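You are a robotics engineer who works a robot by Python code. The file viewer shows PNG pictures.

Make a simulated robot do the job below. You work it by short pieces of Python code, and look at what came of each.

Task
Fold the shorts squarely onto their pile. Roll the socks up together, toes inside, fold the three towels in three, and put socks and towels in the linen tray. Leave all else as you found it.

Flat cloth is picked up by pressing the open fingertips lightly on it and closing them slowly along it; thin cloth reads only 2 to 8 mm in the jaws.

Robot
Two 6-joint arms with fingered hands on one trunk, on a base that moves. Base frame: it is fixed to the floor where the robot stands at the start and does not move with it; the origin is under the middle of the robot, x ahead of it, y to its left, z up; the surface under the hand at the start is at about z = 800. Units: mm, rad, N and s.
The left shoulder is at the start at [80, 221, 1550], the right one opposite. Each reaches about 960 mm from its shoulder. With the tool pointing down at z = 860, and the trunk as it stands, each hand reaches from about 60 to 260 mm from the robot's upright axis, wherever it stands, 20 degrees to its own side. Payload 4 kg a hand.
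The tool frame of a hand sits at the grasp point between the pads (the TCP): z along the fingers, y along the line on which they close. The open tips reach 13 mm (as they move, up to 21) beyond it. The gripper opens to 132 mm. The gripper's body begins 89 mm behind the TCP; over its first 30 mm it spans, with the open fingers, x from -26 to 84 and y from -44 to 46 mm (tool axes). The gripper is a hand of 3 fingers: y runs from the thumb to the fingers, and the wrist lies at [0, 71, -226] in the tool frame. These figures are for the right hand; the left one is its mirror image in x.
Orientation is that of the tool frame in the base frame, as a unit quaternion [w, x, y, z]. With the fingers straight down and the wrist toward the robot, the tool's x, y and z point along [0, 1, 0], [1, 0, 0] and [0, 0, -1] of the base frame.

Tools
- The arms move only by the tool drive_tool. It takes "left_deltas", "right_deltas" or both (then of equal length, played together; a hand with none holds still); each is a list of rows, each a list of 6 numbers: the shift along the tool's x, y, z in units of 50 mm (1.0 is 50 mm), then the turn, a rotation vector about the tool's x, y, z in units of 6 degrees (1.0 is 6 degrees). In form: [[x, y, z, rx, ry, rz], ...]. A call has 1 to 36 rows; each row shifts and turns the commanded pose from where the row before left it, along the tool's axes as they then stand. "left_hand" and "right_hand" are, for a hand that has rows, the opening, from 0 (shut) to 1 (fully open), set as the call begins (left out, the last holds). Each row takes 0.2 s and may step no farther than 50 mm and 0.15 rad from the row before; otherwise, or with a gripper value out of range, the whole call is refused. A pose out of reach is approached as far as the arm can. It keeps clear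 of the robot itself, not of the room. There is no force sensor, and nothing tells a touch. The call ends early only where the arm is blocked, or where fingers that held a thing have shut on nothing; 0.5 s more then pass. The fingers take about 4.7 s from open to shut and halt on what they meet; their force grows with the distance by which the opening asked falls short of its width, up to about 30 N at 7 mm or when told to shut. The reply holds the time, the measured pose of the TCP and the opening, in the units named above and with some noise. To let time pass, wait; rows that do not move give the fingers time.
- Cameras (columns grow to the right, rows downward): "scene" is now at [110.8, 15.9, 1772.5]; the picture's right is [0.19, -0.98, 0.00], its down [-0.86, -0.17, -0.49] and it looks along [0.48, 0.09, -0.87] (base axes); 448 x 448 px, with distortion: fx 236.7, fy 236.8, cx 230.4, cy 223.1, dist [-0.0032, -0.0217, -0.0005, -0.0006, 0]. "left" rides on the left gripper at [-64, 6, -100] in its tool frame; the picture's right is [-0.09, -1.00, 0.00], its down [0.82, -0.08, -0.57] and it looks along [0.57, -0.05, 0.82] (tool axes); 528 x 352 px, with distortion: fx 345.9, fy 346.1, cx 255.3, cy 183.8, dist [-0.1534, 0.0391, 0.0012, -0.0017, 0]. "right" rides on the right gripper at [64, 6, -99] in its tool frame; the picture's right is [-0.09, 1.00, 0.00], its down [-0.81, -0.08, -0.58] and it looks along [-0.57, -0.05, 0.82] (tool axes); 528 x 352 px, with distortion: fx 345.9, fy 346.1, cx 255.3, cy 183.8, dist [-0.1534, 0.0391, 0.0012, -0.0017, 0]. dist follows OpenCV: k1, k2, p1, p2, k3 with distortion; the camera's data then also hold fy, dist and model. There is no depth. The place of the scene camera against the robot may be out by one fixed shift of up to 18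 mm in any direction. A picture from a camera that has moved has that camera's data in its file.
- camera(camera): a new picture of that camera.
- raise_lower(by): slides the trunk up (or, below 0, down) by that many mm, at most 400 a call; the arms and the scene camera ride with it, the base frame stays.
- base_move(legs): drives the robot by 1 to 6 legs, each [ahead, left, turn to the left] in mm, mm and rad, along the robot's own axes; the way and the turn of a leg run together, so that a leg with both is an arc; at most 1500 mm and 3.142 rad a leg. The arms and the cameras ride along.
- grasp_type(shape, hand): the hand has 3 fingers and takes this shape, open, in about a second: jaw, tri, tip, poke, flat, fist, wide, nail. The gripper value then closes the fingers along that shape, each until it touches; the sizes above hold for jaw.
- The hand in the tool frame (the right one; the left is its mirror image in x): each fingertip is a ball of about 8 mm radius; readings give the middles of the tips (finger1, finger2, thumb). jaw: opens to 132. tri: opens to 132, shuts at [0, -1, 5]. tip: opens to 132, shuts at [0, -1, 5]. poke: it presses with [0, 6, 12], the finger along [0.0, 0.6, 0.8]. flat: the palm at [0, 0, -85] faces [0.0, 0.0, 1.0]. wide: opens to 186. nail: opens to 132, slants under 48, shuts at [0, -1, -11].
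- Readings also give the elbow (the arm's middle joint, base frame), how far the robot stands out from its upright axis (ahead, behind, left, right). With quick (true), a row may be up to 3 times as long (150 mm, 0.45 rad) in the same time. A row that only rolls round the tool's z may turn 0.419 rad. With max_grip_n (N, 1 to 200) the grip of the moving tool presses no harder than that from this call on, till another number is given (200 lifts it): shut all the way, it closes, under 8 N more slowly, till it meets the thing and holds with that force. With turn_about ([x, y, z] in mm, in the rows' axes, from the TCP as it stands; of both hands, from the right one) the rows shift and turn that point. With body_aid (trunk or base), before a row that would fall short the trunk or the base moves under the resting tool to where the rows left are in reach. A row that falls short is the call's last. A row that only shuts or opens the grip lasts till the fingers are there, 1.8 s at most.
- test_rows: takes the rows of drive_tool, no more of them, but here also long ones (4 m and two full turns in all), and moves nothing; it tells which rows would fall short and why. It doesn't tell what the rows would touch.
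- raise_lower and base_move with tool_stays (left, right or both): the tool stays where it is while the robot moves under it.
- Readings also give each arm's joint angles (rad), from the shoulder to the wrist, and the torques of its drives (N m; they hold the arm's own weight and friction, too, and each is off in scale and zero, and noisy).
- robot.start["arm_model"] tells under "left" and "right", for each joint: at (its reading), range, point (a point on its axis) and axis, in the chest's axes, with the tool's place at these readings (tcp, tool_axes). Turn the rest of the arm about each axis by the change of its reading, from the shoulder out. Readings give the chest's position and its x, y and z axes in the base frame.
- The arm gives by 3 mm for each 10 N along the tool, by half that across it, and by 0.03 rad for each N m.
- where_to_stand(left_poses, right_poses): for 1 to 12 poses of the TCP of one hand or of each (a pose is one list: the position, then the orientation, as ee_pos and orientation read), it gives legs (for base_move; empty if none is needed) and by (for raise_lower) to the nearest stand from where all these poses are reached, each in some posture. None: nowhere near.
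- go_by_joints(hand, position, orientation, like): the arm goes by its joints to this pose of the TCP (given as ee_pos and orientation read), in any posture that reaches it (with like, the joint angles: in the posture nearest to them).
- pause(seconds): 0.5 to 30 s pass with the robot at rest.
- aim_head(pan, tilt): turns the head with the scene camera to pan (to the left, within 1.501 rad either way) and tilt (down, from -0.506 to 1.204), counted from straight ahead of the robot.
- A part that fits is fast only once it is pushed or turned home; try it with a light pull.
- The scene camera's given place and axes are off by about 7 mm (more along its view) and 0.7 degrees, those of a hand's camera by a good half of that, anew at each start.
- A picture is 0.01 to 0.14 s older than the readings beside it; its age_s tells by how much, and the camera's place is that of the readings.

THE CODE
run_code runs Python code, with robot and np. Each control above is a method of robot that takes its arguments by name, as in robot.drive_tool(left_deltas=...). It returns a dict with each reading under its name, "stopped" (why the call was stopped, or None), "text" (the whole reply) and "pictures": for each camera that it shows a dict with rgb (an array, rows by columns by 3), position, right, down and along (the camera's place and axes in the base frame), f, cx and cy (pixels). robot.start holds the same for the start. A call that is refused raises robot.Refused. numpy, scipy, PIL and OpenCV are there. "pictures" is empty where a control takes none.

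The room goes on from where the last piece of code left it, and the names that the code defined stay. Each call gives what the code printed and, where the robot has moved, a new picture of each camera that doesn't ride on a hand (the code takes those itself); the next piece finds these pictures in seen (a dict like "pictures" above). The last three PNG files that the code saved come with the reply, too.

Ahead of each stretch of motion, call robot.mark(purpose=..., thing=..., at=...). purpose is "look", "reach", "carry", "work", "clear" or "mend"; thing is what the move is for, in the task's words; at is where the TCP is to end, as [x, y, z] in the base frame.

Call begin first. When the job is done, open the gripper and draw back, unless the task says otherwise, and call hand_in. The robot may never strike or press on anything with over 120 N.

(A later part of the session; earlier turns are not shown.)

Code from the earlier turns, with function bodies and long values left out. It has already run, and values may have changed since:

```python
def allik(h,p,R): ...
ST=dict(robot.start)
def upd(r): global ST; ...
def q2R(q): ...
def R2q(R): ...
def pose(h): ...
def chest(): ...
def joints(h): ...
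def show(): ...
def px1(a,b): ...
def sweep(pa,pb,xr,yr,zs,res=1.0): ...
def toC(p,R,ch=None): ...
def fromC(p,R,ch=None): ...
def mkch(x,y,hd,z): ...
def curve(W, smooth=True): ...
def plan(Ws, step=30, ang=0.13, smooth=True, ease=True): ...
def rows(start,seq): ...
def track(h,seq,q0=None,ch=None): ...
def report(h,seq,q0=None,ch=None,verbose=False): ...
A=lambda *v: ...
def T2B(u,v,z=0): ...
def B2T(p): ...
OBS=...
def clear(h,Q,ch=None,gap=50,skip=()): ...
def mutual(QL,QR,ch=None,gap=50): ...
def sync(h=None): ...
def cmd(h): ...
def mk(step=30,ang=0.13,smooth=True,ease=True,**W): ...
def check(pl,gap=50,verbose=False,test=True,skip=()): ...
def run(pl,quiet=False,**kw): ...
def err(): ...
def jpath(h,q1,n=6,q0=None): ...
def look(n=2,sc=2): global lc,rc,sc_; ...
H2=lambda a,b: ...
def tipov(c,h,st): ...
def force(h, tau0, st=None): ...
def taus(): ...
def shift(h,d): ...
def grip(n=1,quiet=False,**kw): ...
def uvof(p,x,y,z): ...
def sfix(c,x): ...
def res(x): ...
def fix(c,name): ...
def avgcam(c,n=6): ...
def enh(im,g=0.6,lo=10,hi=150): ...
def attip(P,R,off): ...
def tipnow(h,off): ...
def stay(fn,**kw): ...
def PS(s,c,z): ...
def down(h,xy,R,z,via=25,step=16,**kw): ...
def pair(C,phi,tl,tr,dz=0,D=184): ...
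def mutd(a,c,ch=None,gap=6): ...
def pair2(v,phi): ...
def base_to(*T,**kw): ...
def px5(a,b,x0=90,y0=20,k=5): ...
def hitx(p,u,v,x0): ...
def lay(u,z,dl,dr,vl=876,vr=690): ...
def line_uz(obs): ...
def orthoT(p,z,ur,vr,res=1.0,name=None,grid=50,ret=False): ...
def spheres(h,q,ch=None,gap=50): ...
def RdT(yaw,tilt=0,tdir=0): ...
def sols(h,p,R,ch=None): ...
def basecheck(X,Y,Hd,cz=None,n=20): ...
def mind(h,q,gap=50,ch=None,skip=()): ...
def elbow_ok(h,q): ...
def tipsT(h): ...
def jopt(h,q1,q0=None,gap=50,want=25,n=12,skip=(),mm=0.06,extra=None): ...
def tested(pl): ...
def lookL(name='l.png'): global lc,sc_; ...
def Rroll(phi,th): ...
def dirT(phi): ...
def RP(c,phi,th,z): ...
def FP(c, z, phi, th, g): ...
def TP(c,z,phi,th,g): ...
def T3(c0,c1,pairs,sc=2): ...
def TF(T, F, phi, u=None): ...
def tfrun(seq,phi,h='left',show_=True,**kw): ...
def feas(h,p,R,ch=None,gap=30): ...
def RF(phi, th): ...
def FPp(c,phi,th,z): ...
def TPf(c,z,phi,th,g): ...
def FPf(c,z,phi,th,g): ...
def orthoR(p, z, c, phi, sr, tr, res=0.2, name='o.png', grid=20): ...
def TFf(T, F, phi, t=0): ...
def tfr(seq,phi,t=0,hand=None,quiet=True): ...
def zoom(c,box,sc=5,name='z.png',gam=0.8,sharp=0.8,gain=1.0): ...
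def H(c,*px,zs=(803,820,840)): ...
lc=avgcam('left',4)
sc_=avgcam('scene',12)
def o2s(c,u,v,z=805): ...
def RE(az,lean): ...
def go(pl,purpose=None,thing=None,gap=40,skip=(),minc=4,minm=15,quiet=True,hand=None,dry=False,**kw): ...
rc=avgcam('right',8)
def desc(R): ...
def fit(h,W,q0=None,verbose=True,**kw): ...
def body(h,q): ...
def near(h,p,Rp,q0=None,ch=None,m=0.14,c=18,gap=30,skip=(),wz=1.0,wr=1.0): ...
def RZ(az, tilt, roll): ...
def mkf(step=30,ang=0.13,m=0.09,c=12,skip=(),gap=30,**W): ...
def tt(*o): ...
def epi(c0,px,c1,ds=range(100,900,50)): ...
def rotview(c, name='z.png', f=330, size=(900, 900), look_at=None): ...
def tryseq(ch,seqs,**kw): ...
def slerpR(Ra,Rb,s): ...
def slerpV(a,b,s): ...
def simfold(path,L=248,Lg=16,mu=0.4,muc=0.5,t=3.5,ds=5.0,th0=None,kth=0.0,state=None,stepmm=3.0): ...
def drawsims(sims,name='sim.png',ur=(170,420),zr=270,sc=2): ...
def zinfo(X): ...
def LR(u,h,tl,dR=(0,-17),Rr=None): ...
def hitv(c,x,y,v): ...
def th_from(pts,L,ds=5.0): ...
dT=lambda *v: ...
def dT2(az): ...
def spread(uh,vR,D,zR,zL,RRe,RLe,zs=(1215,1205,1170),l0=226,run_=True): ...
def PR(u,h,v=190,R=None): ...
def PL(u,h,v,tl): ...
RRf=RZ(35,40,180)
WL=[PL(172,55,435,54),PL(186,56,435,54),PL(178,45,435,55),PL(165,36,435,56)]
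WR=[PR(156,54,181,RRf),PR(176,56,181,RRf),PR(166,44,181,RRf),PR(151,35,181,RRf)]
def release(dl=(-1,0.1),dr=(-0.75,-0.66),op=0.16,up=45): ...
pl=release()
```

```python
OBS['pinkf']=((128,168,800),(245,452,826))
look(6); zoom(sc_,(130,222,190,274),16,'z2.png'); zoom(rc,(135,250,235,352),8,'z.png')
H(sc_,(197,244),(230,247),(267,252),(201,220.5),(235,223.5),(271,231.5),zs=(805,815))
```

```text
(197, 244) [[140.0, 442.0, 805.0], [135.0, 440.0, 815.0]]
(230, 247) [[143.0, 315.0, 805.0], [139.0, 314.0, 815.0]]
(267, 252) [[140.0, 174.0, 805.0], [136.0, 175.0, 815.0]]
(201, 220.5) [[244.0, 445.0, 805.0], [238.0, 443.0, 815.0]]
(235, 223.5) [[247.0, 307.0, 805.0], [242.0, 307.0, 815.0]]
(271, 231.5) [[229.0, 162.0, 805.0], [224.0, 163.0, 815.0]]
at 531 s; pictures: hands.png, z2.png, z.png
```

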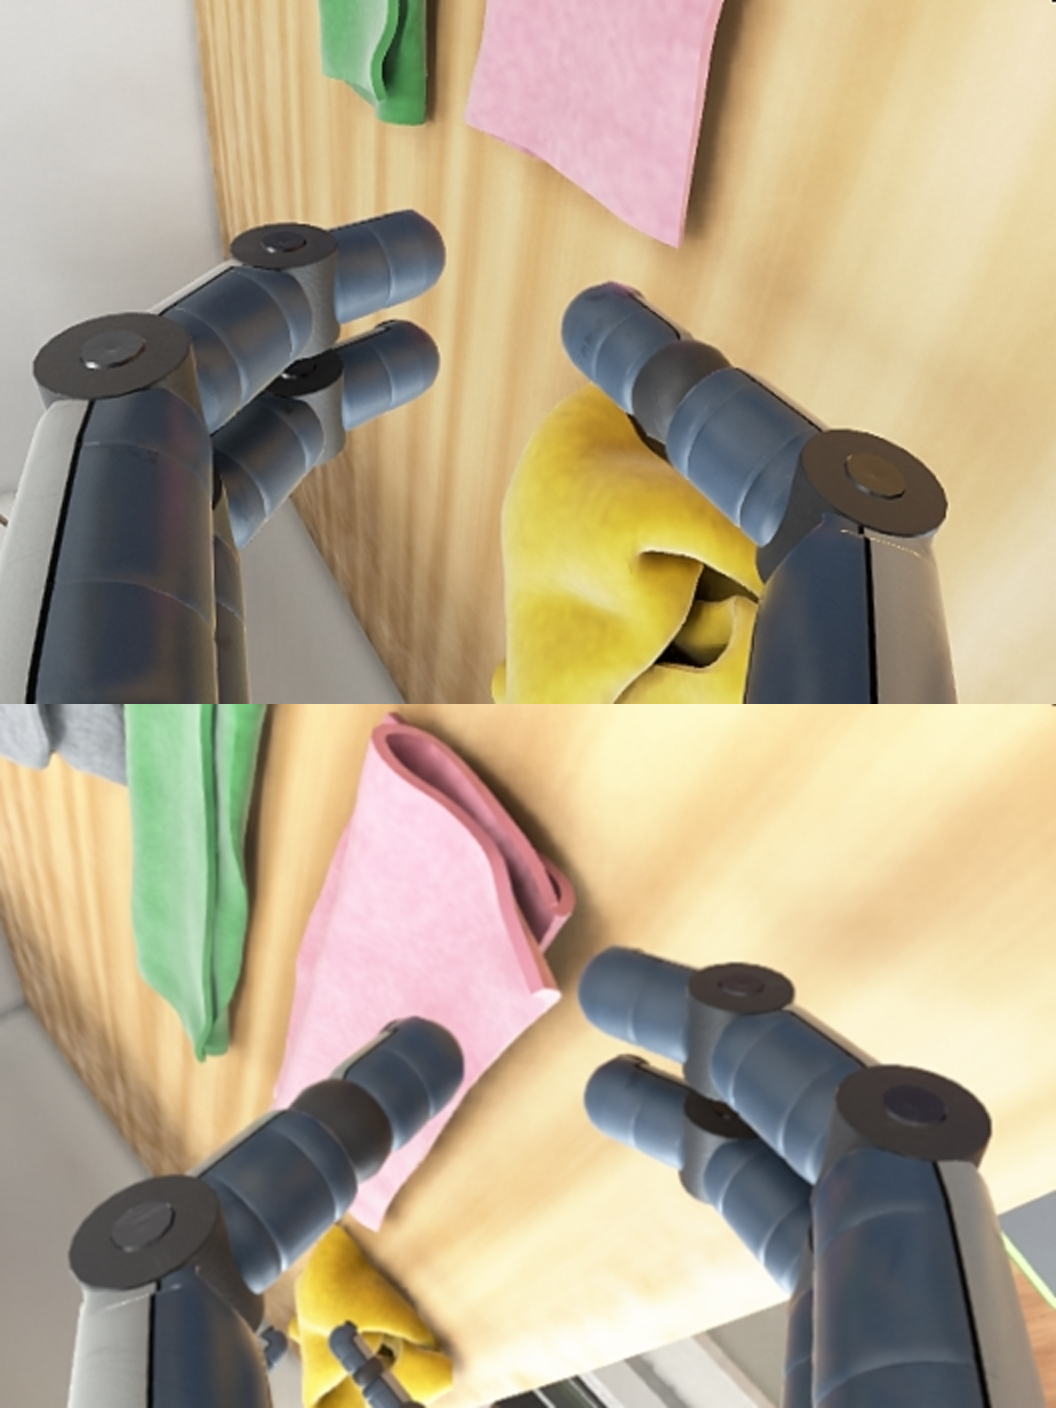

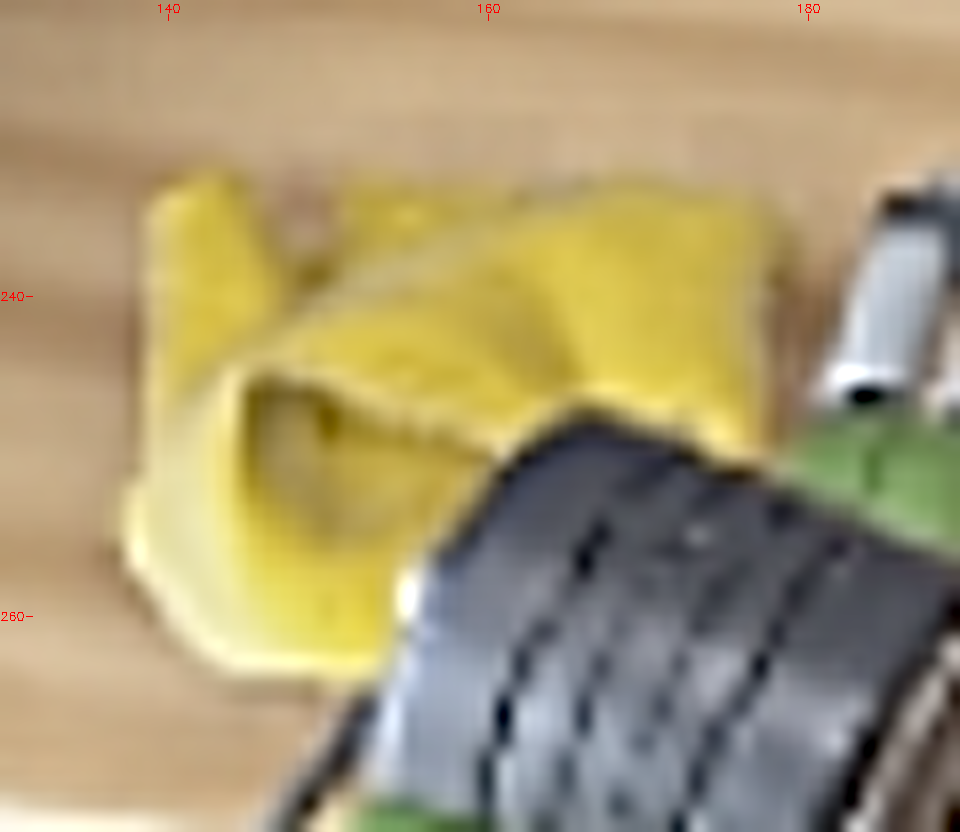

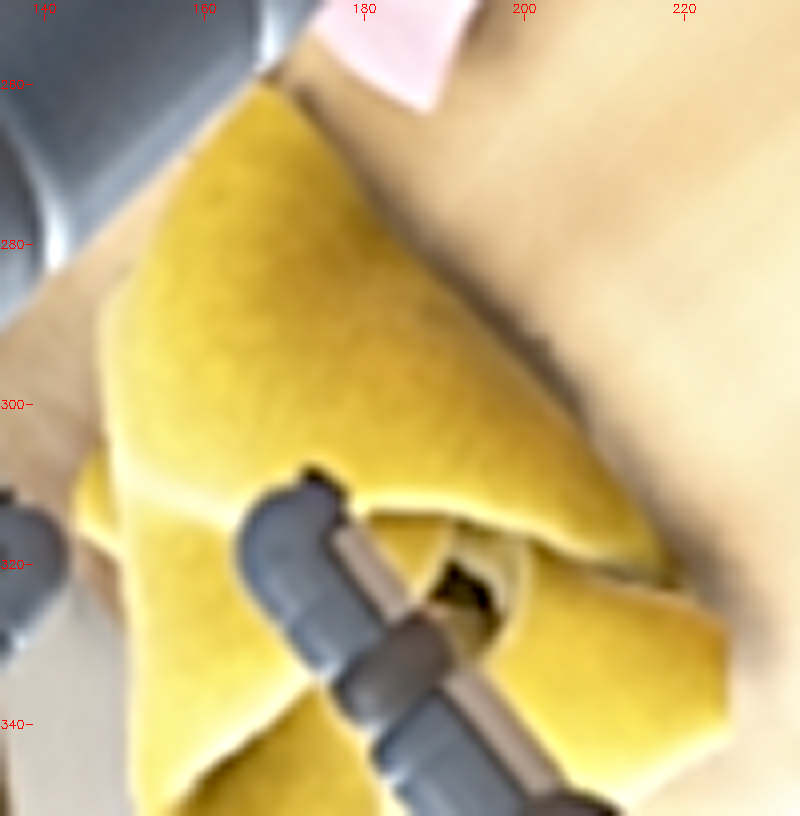

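```python
robot.mark(purpose='reach',thing='towels',at=[float(x) for x in T2B(60,520,915)])
base_to((-12,-132,0)); print(ST['stopped'],ST['robot x, y, heading'],B2T(cmd('left')[0]),B2T(cmd('right')[0]))
WL=fit('left',[(T2B(15,475,915),RZ(8,50,0)),(T2B(50,505,925),RZ(15,42,0))])
pl=mkf(left=WL)
go(pl,'reach','towels',gap=28,left_hand=0.25)
look(4); zoom(sc_,(130,190,210,260),12,'z2.png')
```

```text
None [-12.0, -129.5, 0.004] [ -9.49 447.39 887.55] [ -7.73 147.82 885.24]
  left [ 15. 475. 915.] dev 0 e 0.0 z az 8 tilt 50 | y az 8 el 50 [-0.1  -0.37  2.23 -0.05 -1.7   0.29]
  left [ 50. 505. 925.] dev 3 e 0.0 z az 14 tilt 45 | y az 16 el 45 [ 0.01 -0.21  2.17 -0.01 -1.87  0.31]
left n5 err 0.000 margin 0.14 clear 31@4
  mutual (213, 'hand7', 'hand6', 0)
at 535 s; pictures: scene, hands.png, z2.png
```

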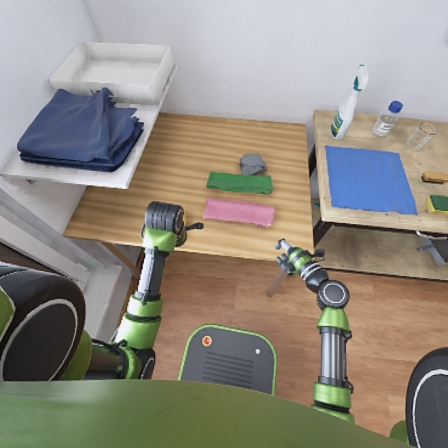

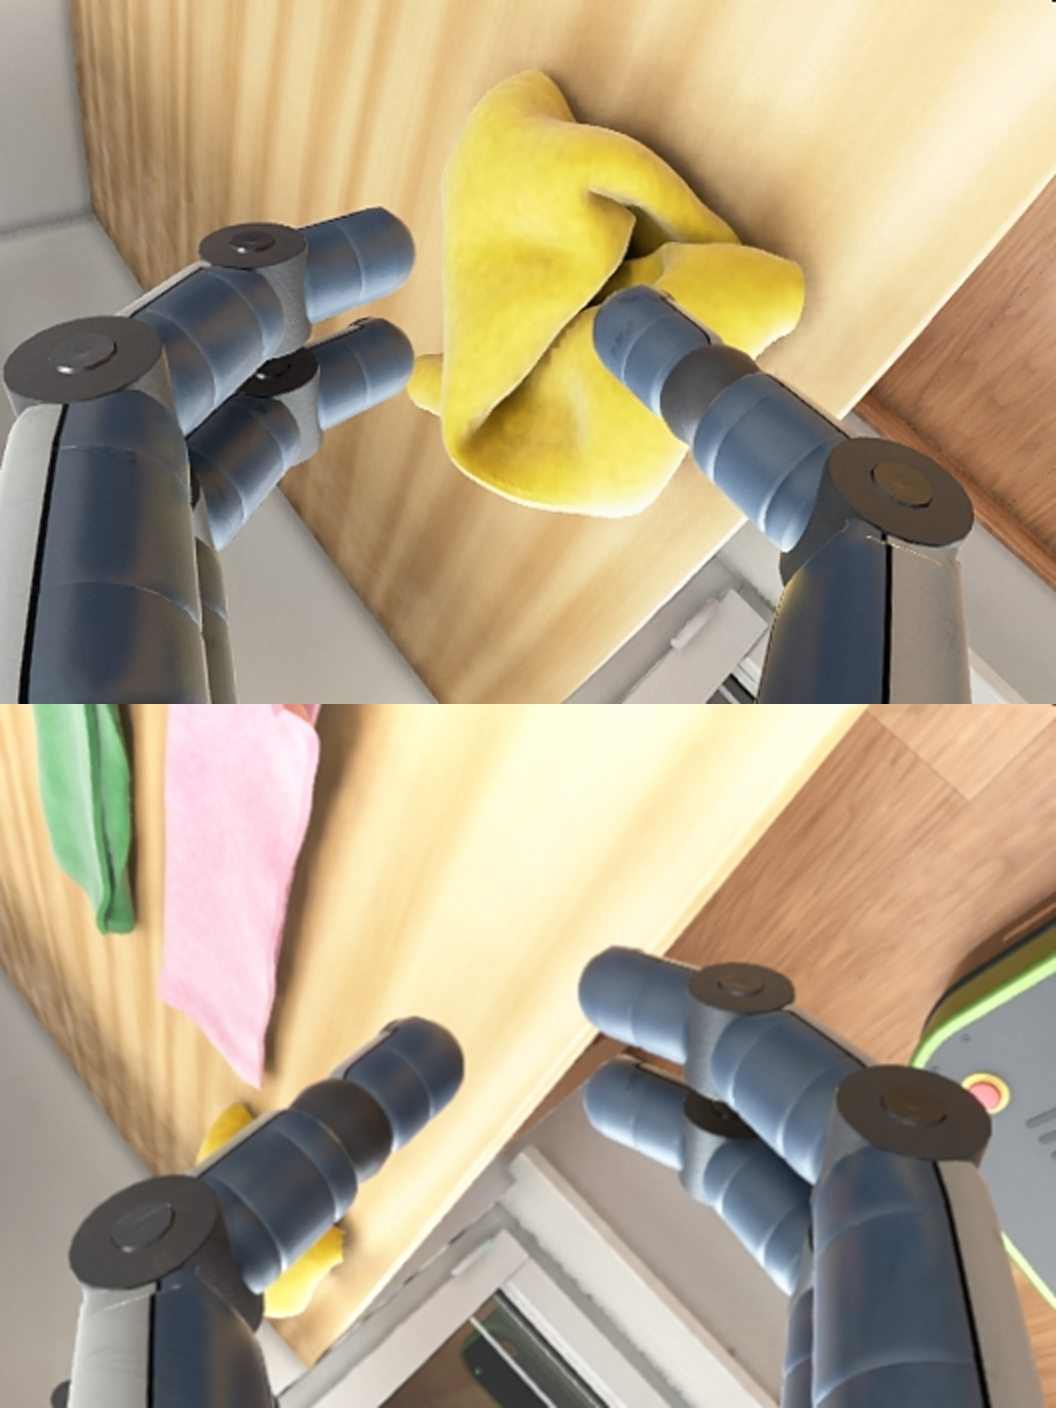

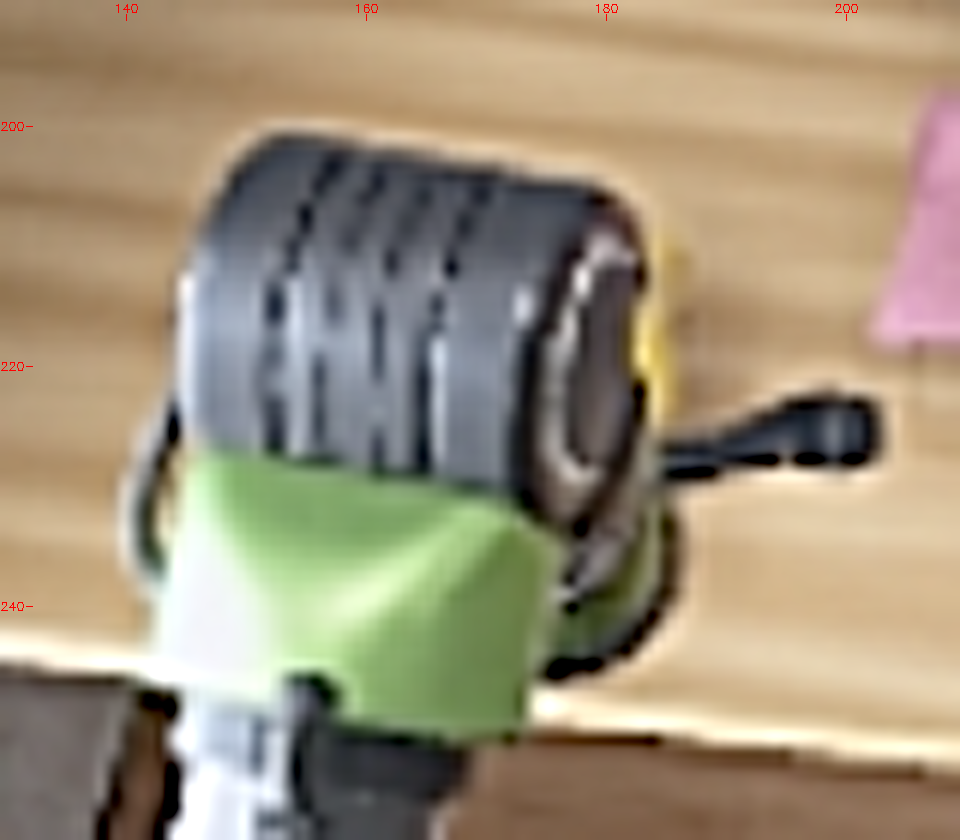

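```python
zoom(lc,(280,80,420,210),8,'z.png',gam=1.3); zoom(rc,(120,240,190,320),10,'z2.png',gam=1.3)
tt((lc,401,135),(rc,171,264)); tt((lc,399,163),(rc,170,277)); tt((lc,268,36),(rc,122,199))
H(lc,(401,135),(399,163),(360,125),(335,124),(317,108),(375,145),(378,180),zs=(805,820,835,850))
```

```text
[ 38. 516. 806.] [1.6, 1.6] dist to R tcp 379
[ 27. 526. 816.] [1.0, 1.0] dist to R tcp 385
[159. 518. 800.] [1.6, 1.6] dist to R tcp 415
(401, 135) [[37.0, 516.0, 805.0], [34.0, 509.0, 820.0], [31.0, 502.0, 835.0], [28.0, 495.0, 850.0]]
(399, 163) [[28.0, 532.0, 805.0], [26.0, 523.0, 820.0], [23.0, 515.0, 835.0], [21.0, 507.0, 850.0]]
(360, 125) [[63.0, 528.0, 805.0], [58.0, 520.0, 820.0], [53.0, 512.0, 835.0], [48.0, 504.0, 850.0]]
(335, 124) [[78.0, 539.0, 805.0], [72.0, 530.0, 820.0], [66.0, 522.0, 835.0], [60.0, 513.0, 850.0]]
(317, 108) [[96.0, 538.0, 805.0], [88.0, 530.0, 820.0], [81.0, 521.0, 835.0], [73.0, 512.0, 850.0]]
(375, 145) [[47.0, 533.0, 805.0], [43.0, 524.0, 820.0], [40.0, 516.0, 835.0], [36.0, 507.0, 850.0]]
(378, 180) [[32.0, 551.0, 805.0], [30.0, 541.0, 820.0], [27.0, 532.0, 835.0], [24.0, 522.0, 850.0]]
at 535 s; pictures: z.png, z2.png
```

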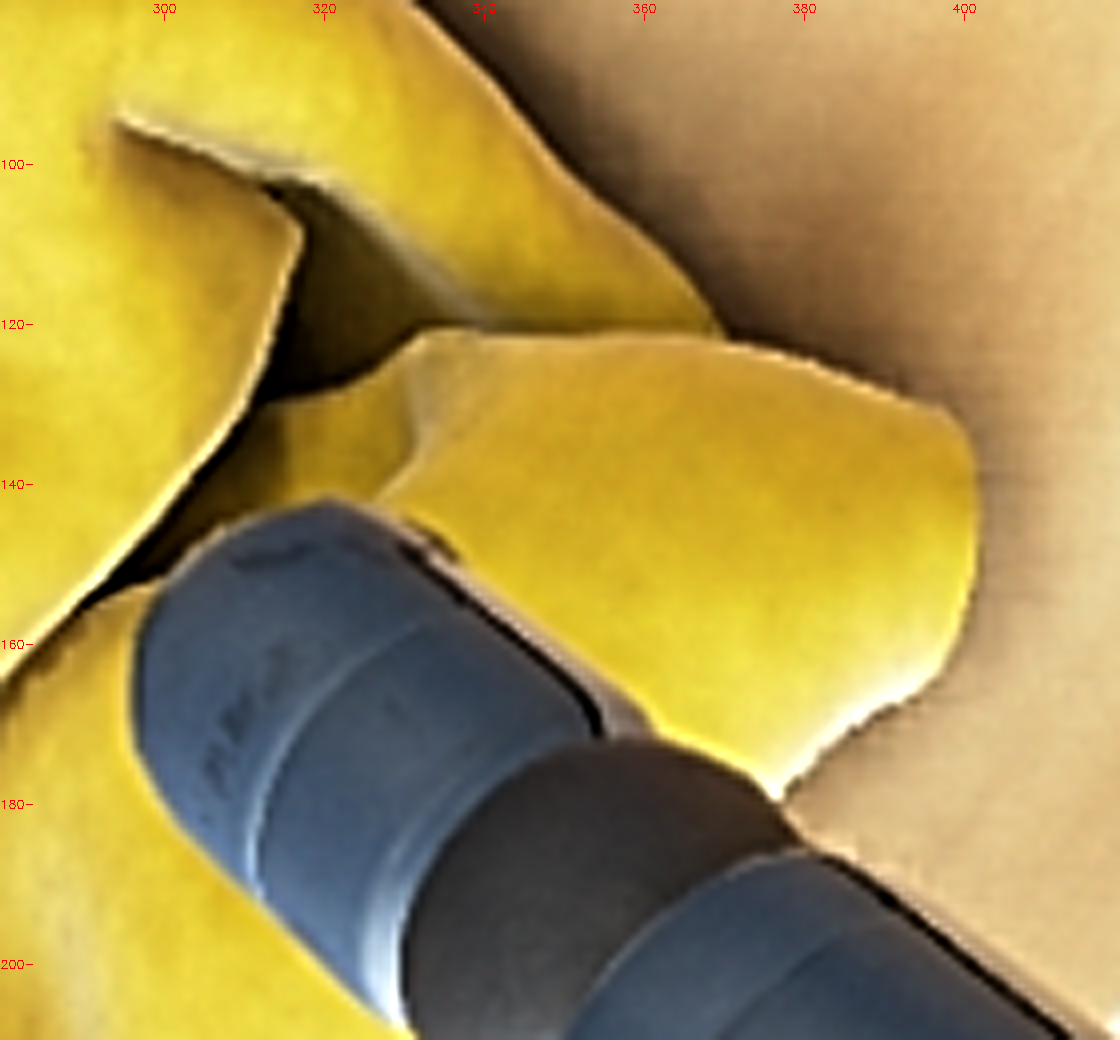

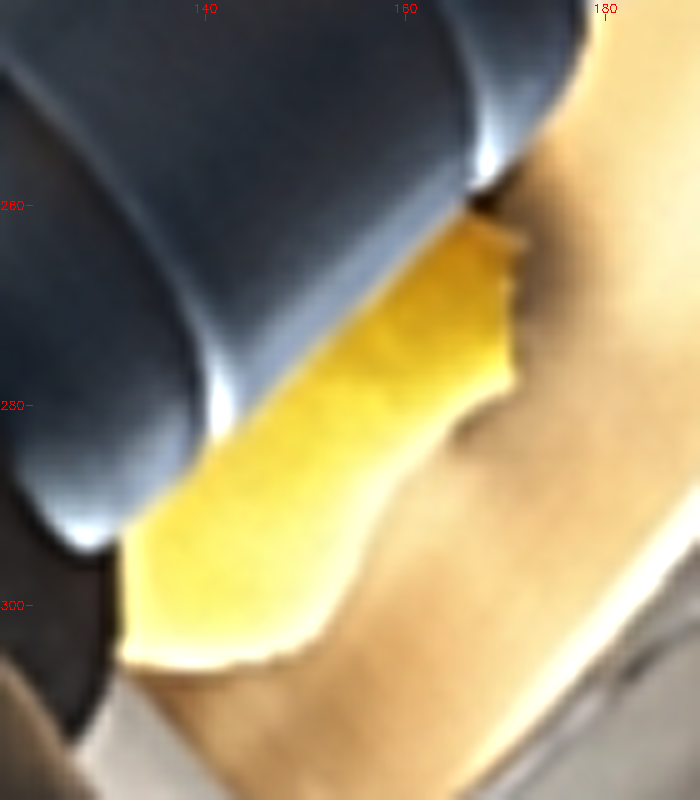

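```python
Rg=RZ(32,32,90); Pg=T2B(47,529,821)
WL=fit('left',[(T2B(35,512,895),RZ(22,38,50)),(Pg-Rg[:,2]*42,Rg)],skip=('towels',),c=8)
pl=mkf(left=WL,ang=0.145,skip=('towels',))
print(near('left',Pg,Rg,None,None,skip=('towels',))[2])
go(pl,'reach','towels',gap=40,skip=('towels',),left_hand=0.3)
look(3); orthoT(lc,818,(-10,130),(480,620),0.18,'z.png',grid=20)
```

```text
left [ 35. 512. 895.] dev 0 e 0.0 z az 22 tilt 38 | y az 78 el 23 [ 0.17 -0.29  2.13  0.45 -1.54  1.03]
  left [ 28. 517. 857.] dev 0 e 0.0 z az 32 tilt 32 | y az 122 el -0 [ 0.14 -0.39  2.05  0.5  -0.94  1.7 ]
0.1179941710149225
left n14 err 0.000 margin 0.15 clear 68@4
  mutual (246, 'hand7', 'hand5', 0)
at 538 s; pictures: scene, hands.png, z.png
```

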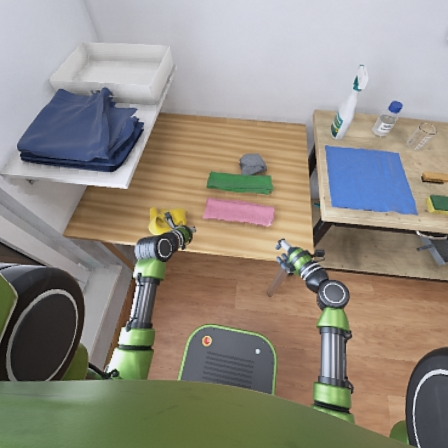

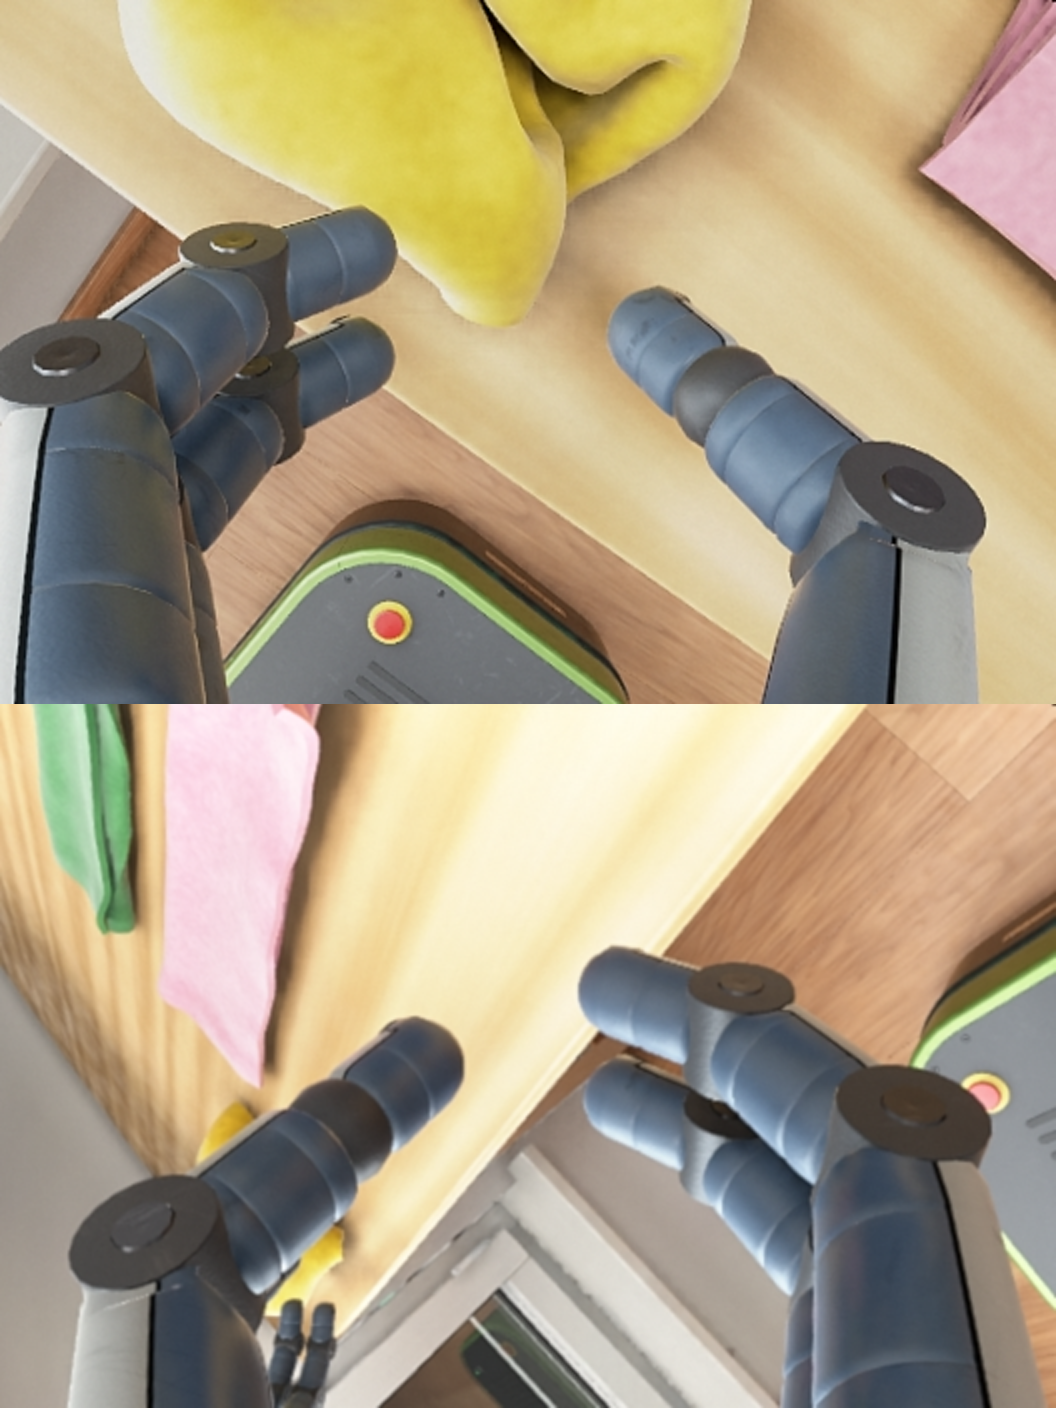

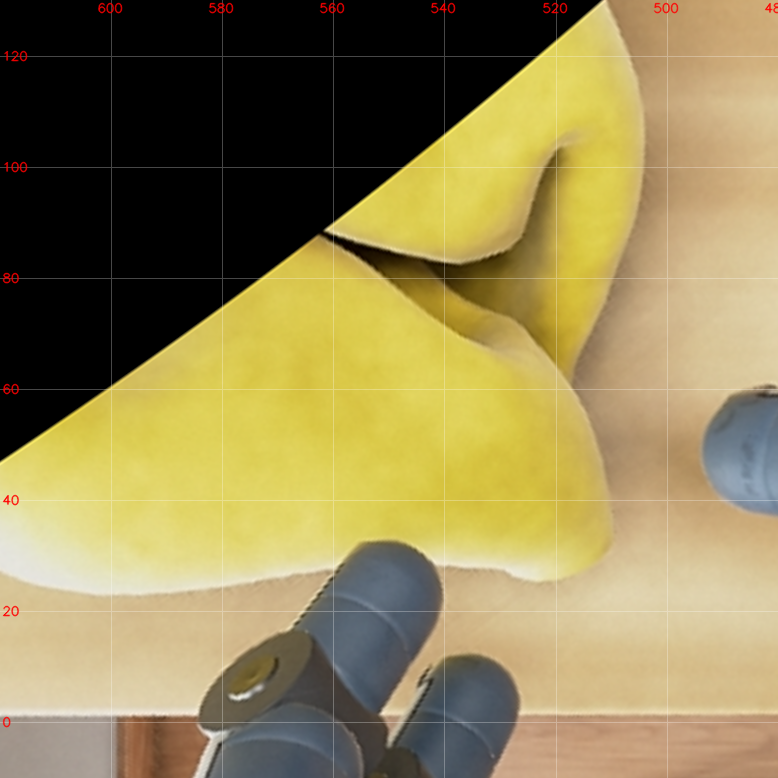

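```python
Pg=T2B(42,523,820)
pl=mk(left=[(Pg-Rg[:,2]*18,Rg),(Pg,Rg)],step=15)
go(pl,'reach','towels',gap=40,skip=('towels',))
print(tipsT('left'))
grip(2,left=0.0); lookL()
```

```text
left n4 err 0.000 margin 0.54 clear 76@3
  mutual (271, 'hand6', 'tip', 1)
[[ 36.8 551.2 823.8]
 [ 19.8 541.2 810.6]
 [ 58.4 497.5 818.2]]
t 542.3 stopped None base [-12.0, -129.5, 0.004] chest [-11.9, -130.0, 1414.8]
left [451.2, 141.1, 821.7] gap 0.0 q [ 0.14 -0.35  1.93  0.53 -0.85  1.65] tau [-0.04  1.64  7.97  0.28  0.4  -0.08]
right [425.5, -233.3, 887.0] gap 22.1 q [ 0.03 -0.48  2.02  1.33 -0.71  1.72] tau [0.34 1.79 8.31 0.53 0.08 0.4 ]
   left meas-cmd [-0.95 -2.49  1.67] rot [ 0.06 -0.12  0.46] tips [[-11.7, 7.8, 6.3], [12.5, 7.5, 6.3], [0.2, -9.6, 4.9]]
   right meas-cmd [-1.26  0.76  1.47] rot [-0.59 -0.06 -0.12] tips [[12.3, 19.2, 5.0], [-12.3, 18.7, 4.6], [0.1, -20.3, 4.4]]
at 542 s; pictures: scene, l.png
```

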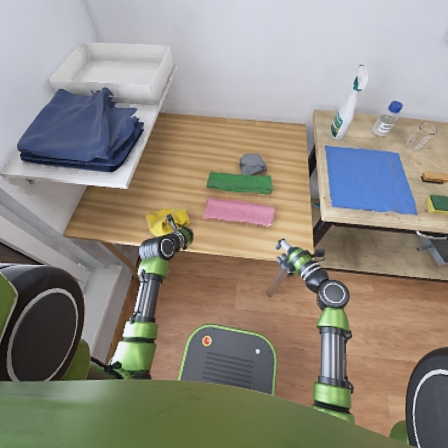

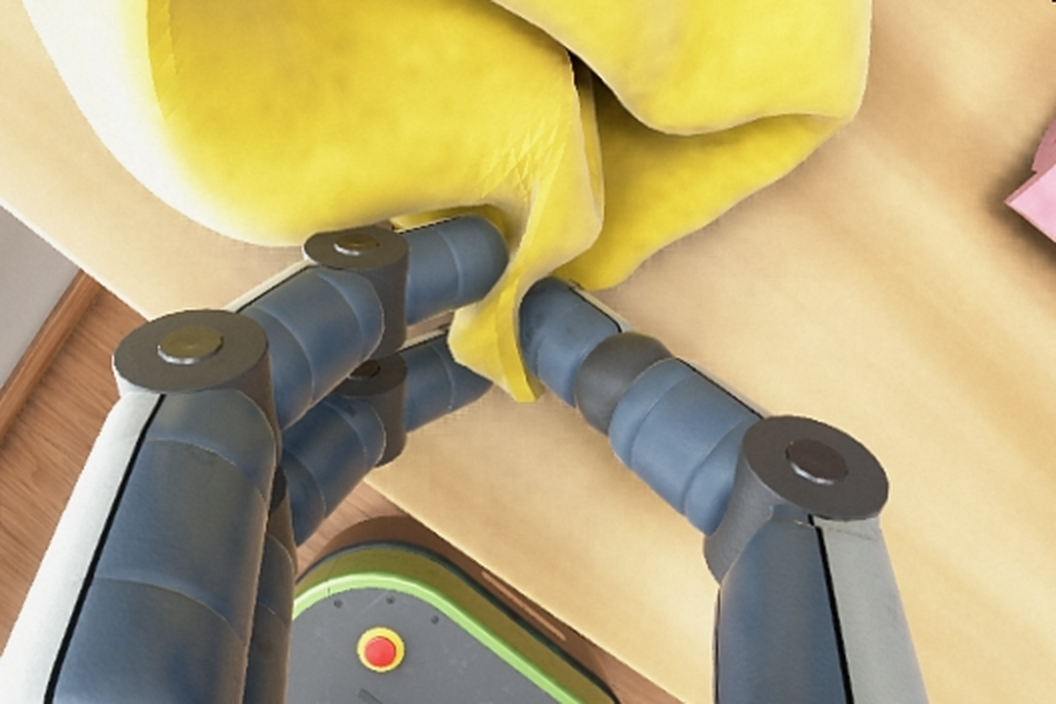

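```python
del OBS['towels']
WL=fit('left',[(T2B(45,515,900),Rg),(T2B(55,490,1040),RZ(22,36,92)),(T2B(75,440,1205),RZ(8,42,100))])
WR=fit('right',[(T2B(-12,158,910),RZ(45,52,165)),(T2B(-15,190,940),RZ(58,68,135)),(T2B(-10,225,965),RZ(70,84,103))],m=0.1)
pl=mkf(left=WL,right=WR,step=30,ang=0.13)
go(pl,'work','towels',gap=25,hand='left',right_hand=0.22)
look(1)
```

```text
left [ 45. 515. 900.] dev 0 e 0.0 z az 32 tilt 32 | y az 122 el -0 [ 0.12 -0.33  2.14  0.44 -1.06  1.79]
  left [  55.  490. 1040.] dev 4 e 0.0 z az 21 tilt 32 | y az 112 el -1 [ 0.12 -0.15  2.43  0.51 -1.53  1.88]
  left [  75.  440. 1205.] dev 25 e 0.0 z az 329 tilt 34 | y az 94 el -21 [ 0.3   0.3   2.43  1.2  -1.87  2.23]
  right [-12. 158. 910.] dev 0 e 0.0 z az 45 tilt 52 | y az 201 el -50 [ 0.14 -0.48  1.95  1.68 -0.82  1.64]
  right [-15. 190. 940.] dev 0 e 0.0 z az 58 tilt 68 | y az 169 el -41 [ 0.1  -0.46  1.9   1.93 -0.74  1.94]
  right [-10. 225. 965.] dev 0 e 0.0 z az 70 tilt 84 | y az 161 el -13 [ 0.02 -0.4   1.84  1.85 -0.66  2.6 ]
left n15 err 0.000 margin 0.09 clear 63@8; right n15 err 0.000 margin 0.40 clear 135@0
  mutual (265, 'hand5', 'tip', 7)
at 550 s; pictures: scene, hands.png
```

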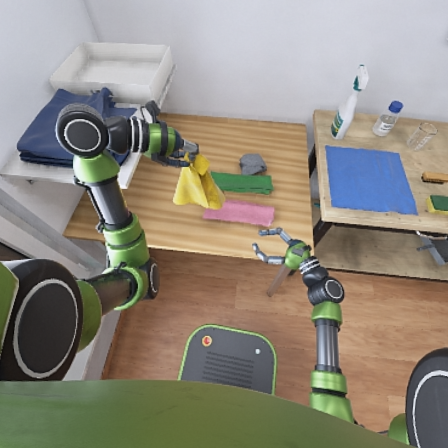

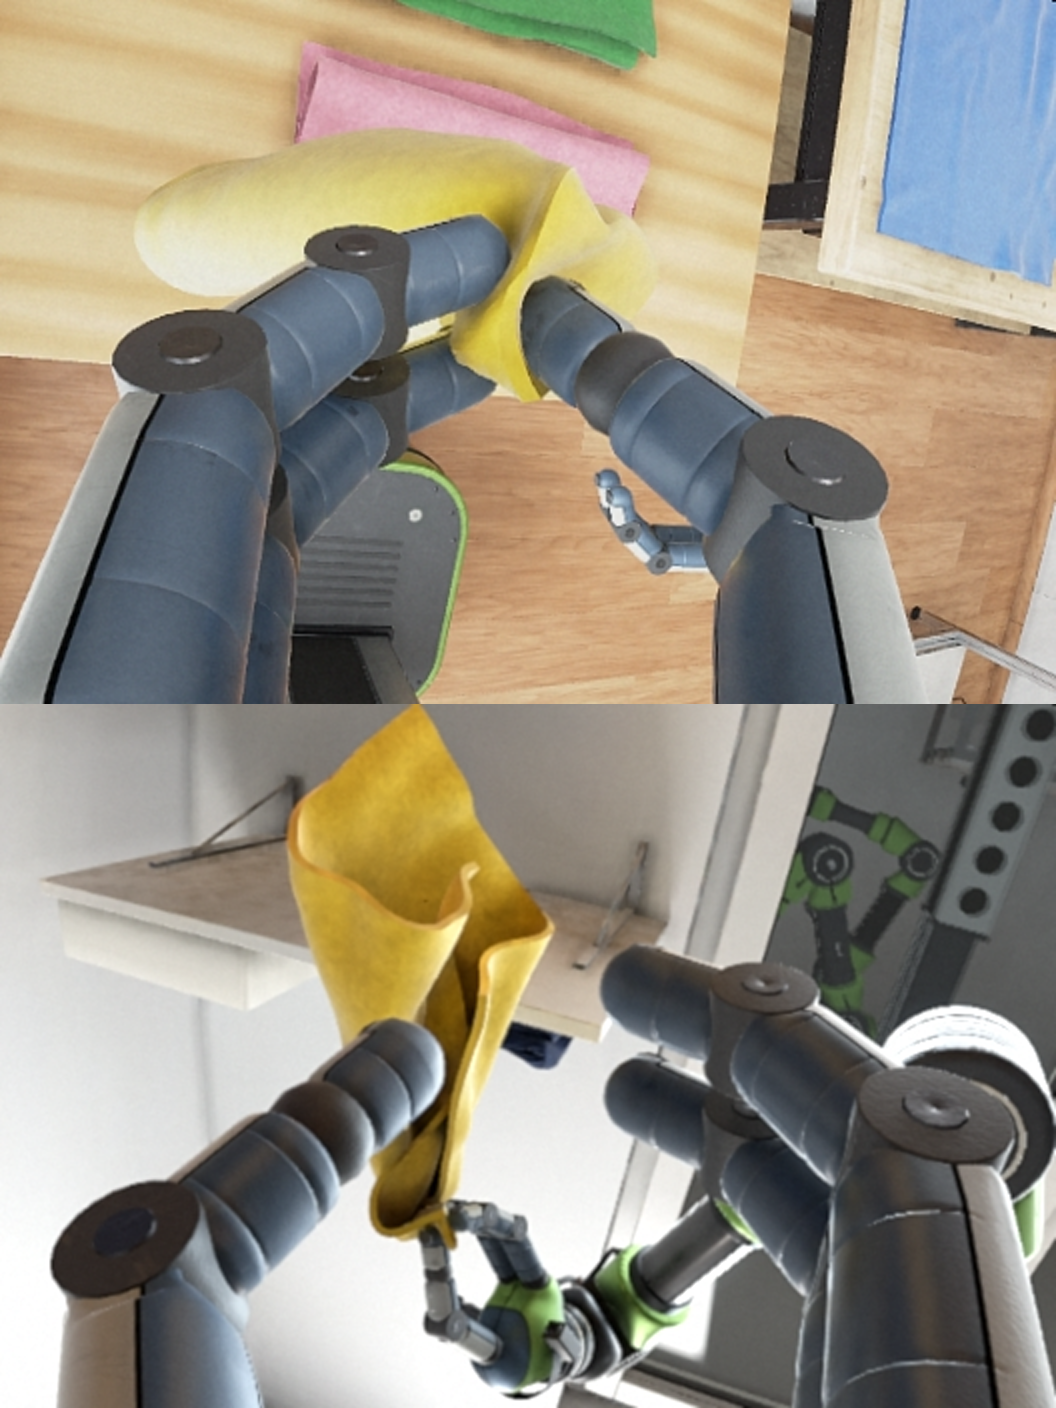

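```python
look(4); zoom(sc_,(140,130,280,290),6,'z2.png'); v=rotview(rc,'z.png',650,size=(800,1000),look_at=T2B(75,440,1040))
```

```text
at 554 s; pictures: hands.png, z2.png, z.png
```

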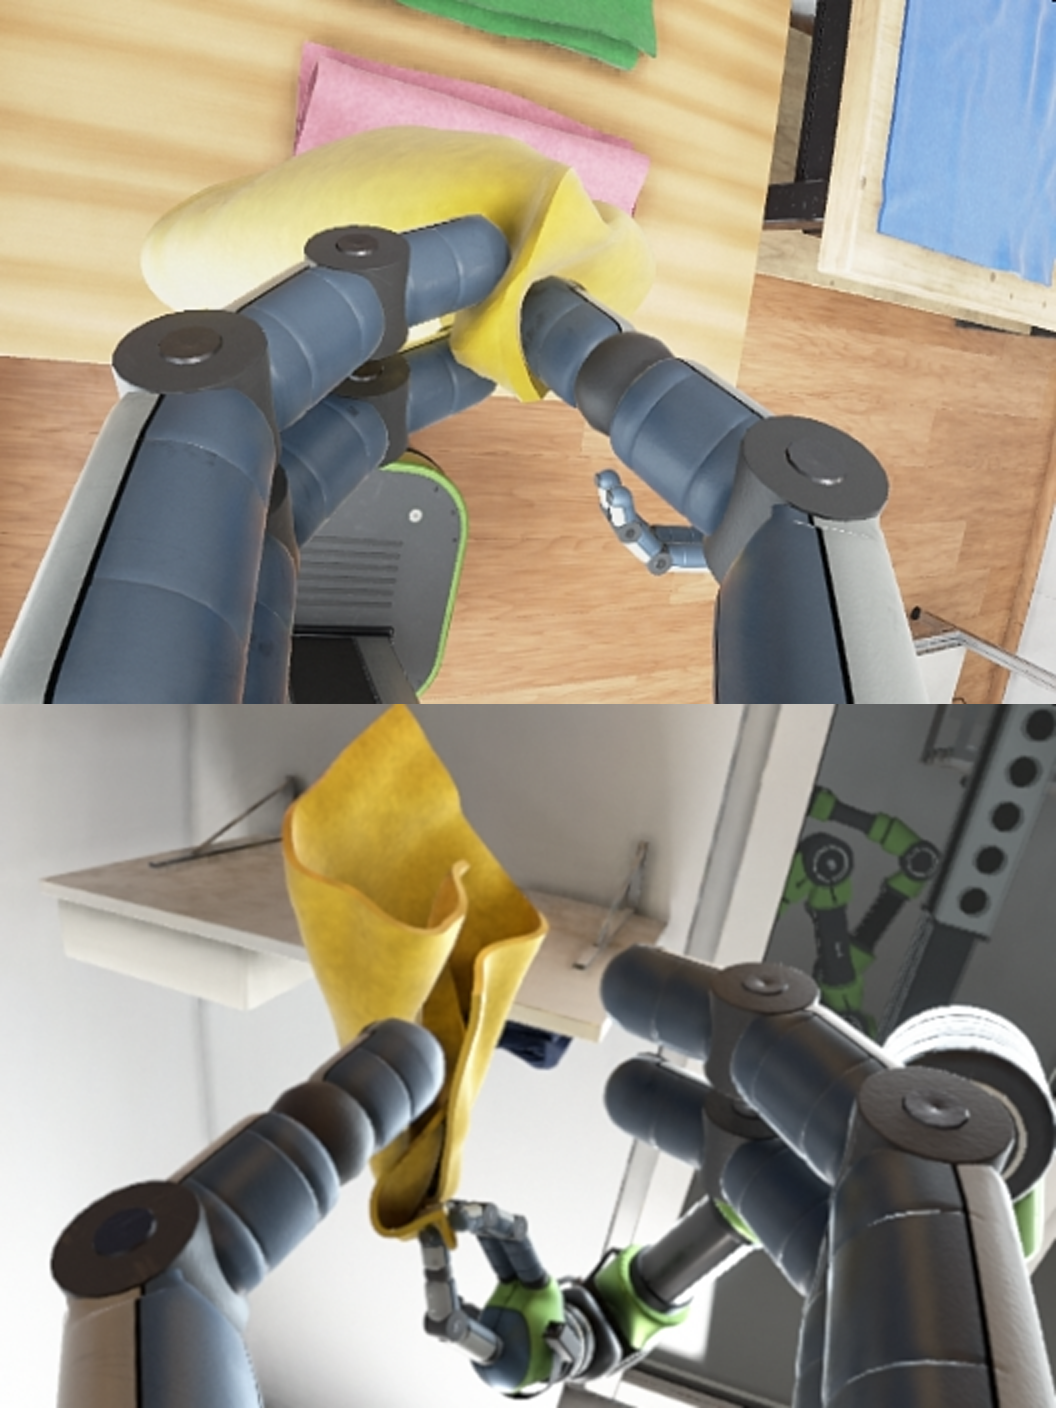

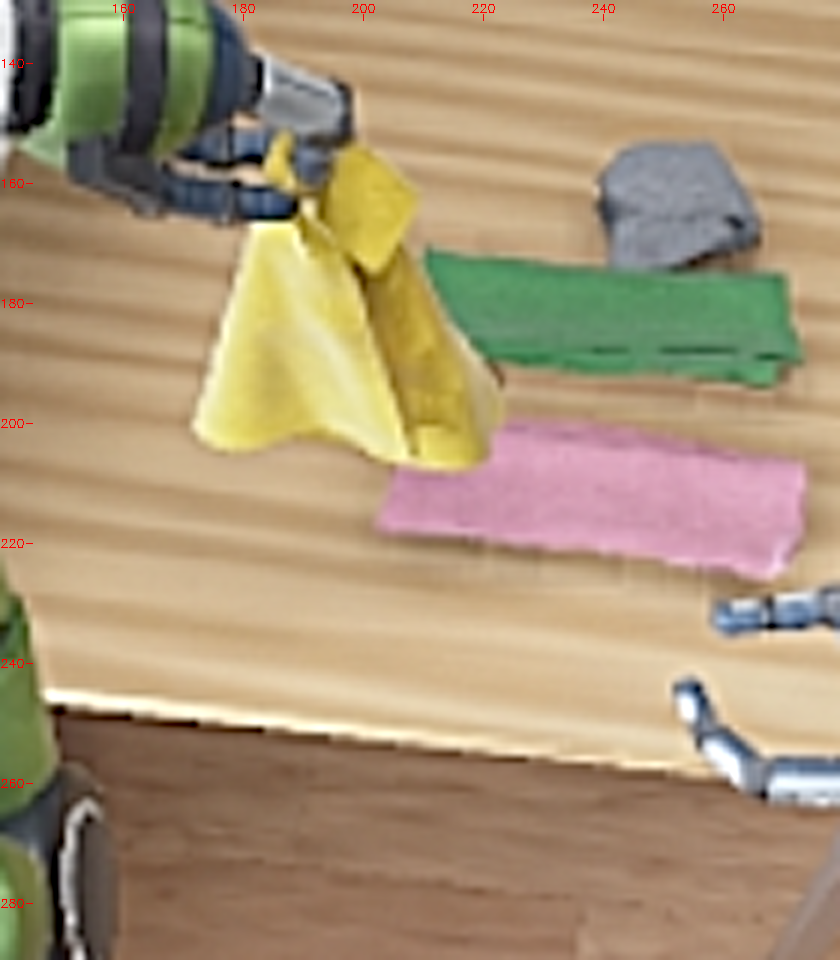

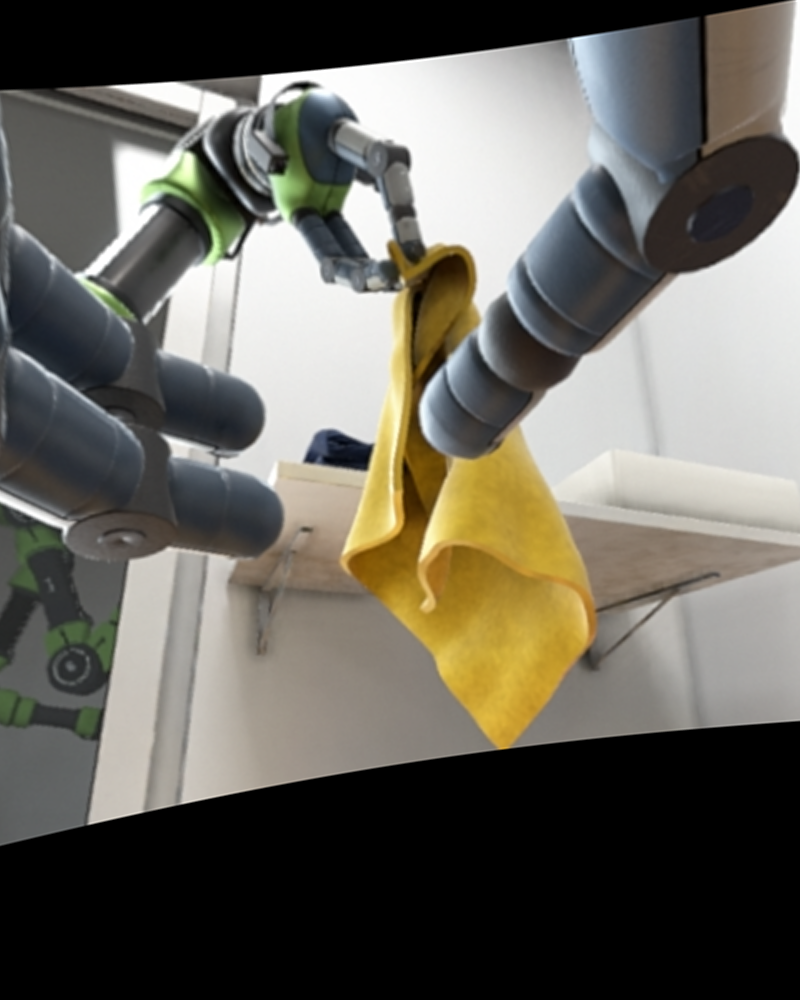

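```python
rc0=rc; zoom(rc0,(130,0,310,290),4,'z2.png',gam=0.7)
tt((rc,241,146),(sc_,207,204)); tt((rc,231,79),(sc_,209,203)); tt((rc,273,112),(sc_,172,201)); tt((rc,142,65),(sc_,224,198))
pR,RR=cmd('right')
pl=mk(right=[(T2B(28,305,968),RR)],step=30)
go(pl,'reach','towels',gap=30,right_hand=0.2)
look(4); zoom(rc,(130,0,360,352),3,'z.png',gam=0.7)
```

```text
[  60.  398. 1030.] [4.2, 4.2] dist to R tcp 197
[ 88. 405. 980.] [13.1, 13.1] dist to R tcp 204
[  63.  509. 1025.] [3.1, 3.1] dist to R tcp 297
[135. 357. 966.] [2.7, 2.7] dist to R tcp 195
right n4 err 0.000 margin 0.43 clear 135@3
  mutual (236, 'elbow', 'tip', 3)
at 556 s; pictures: scene, z2.png, hands.png, z.png
```

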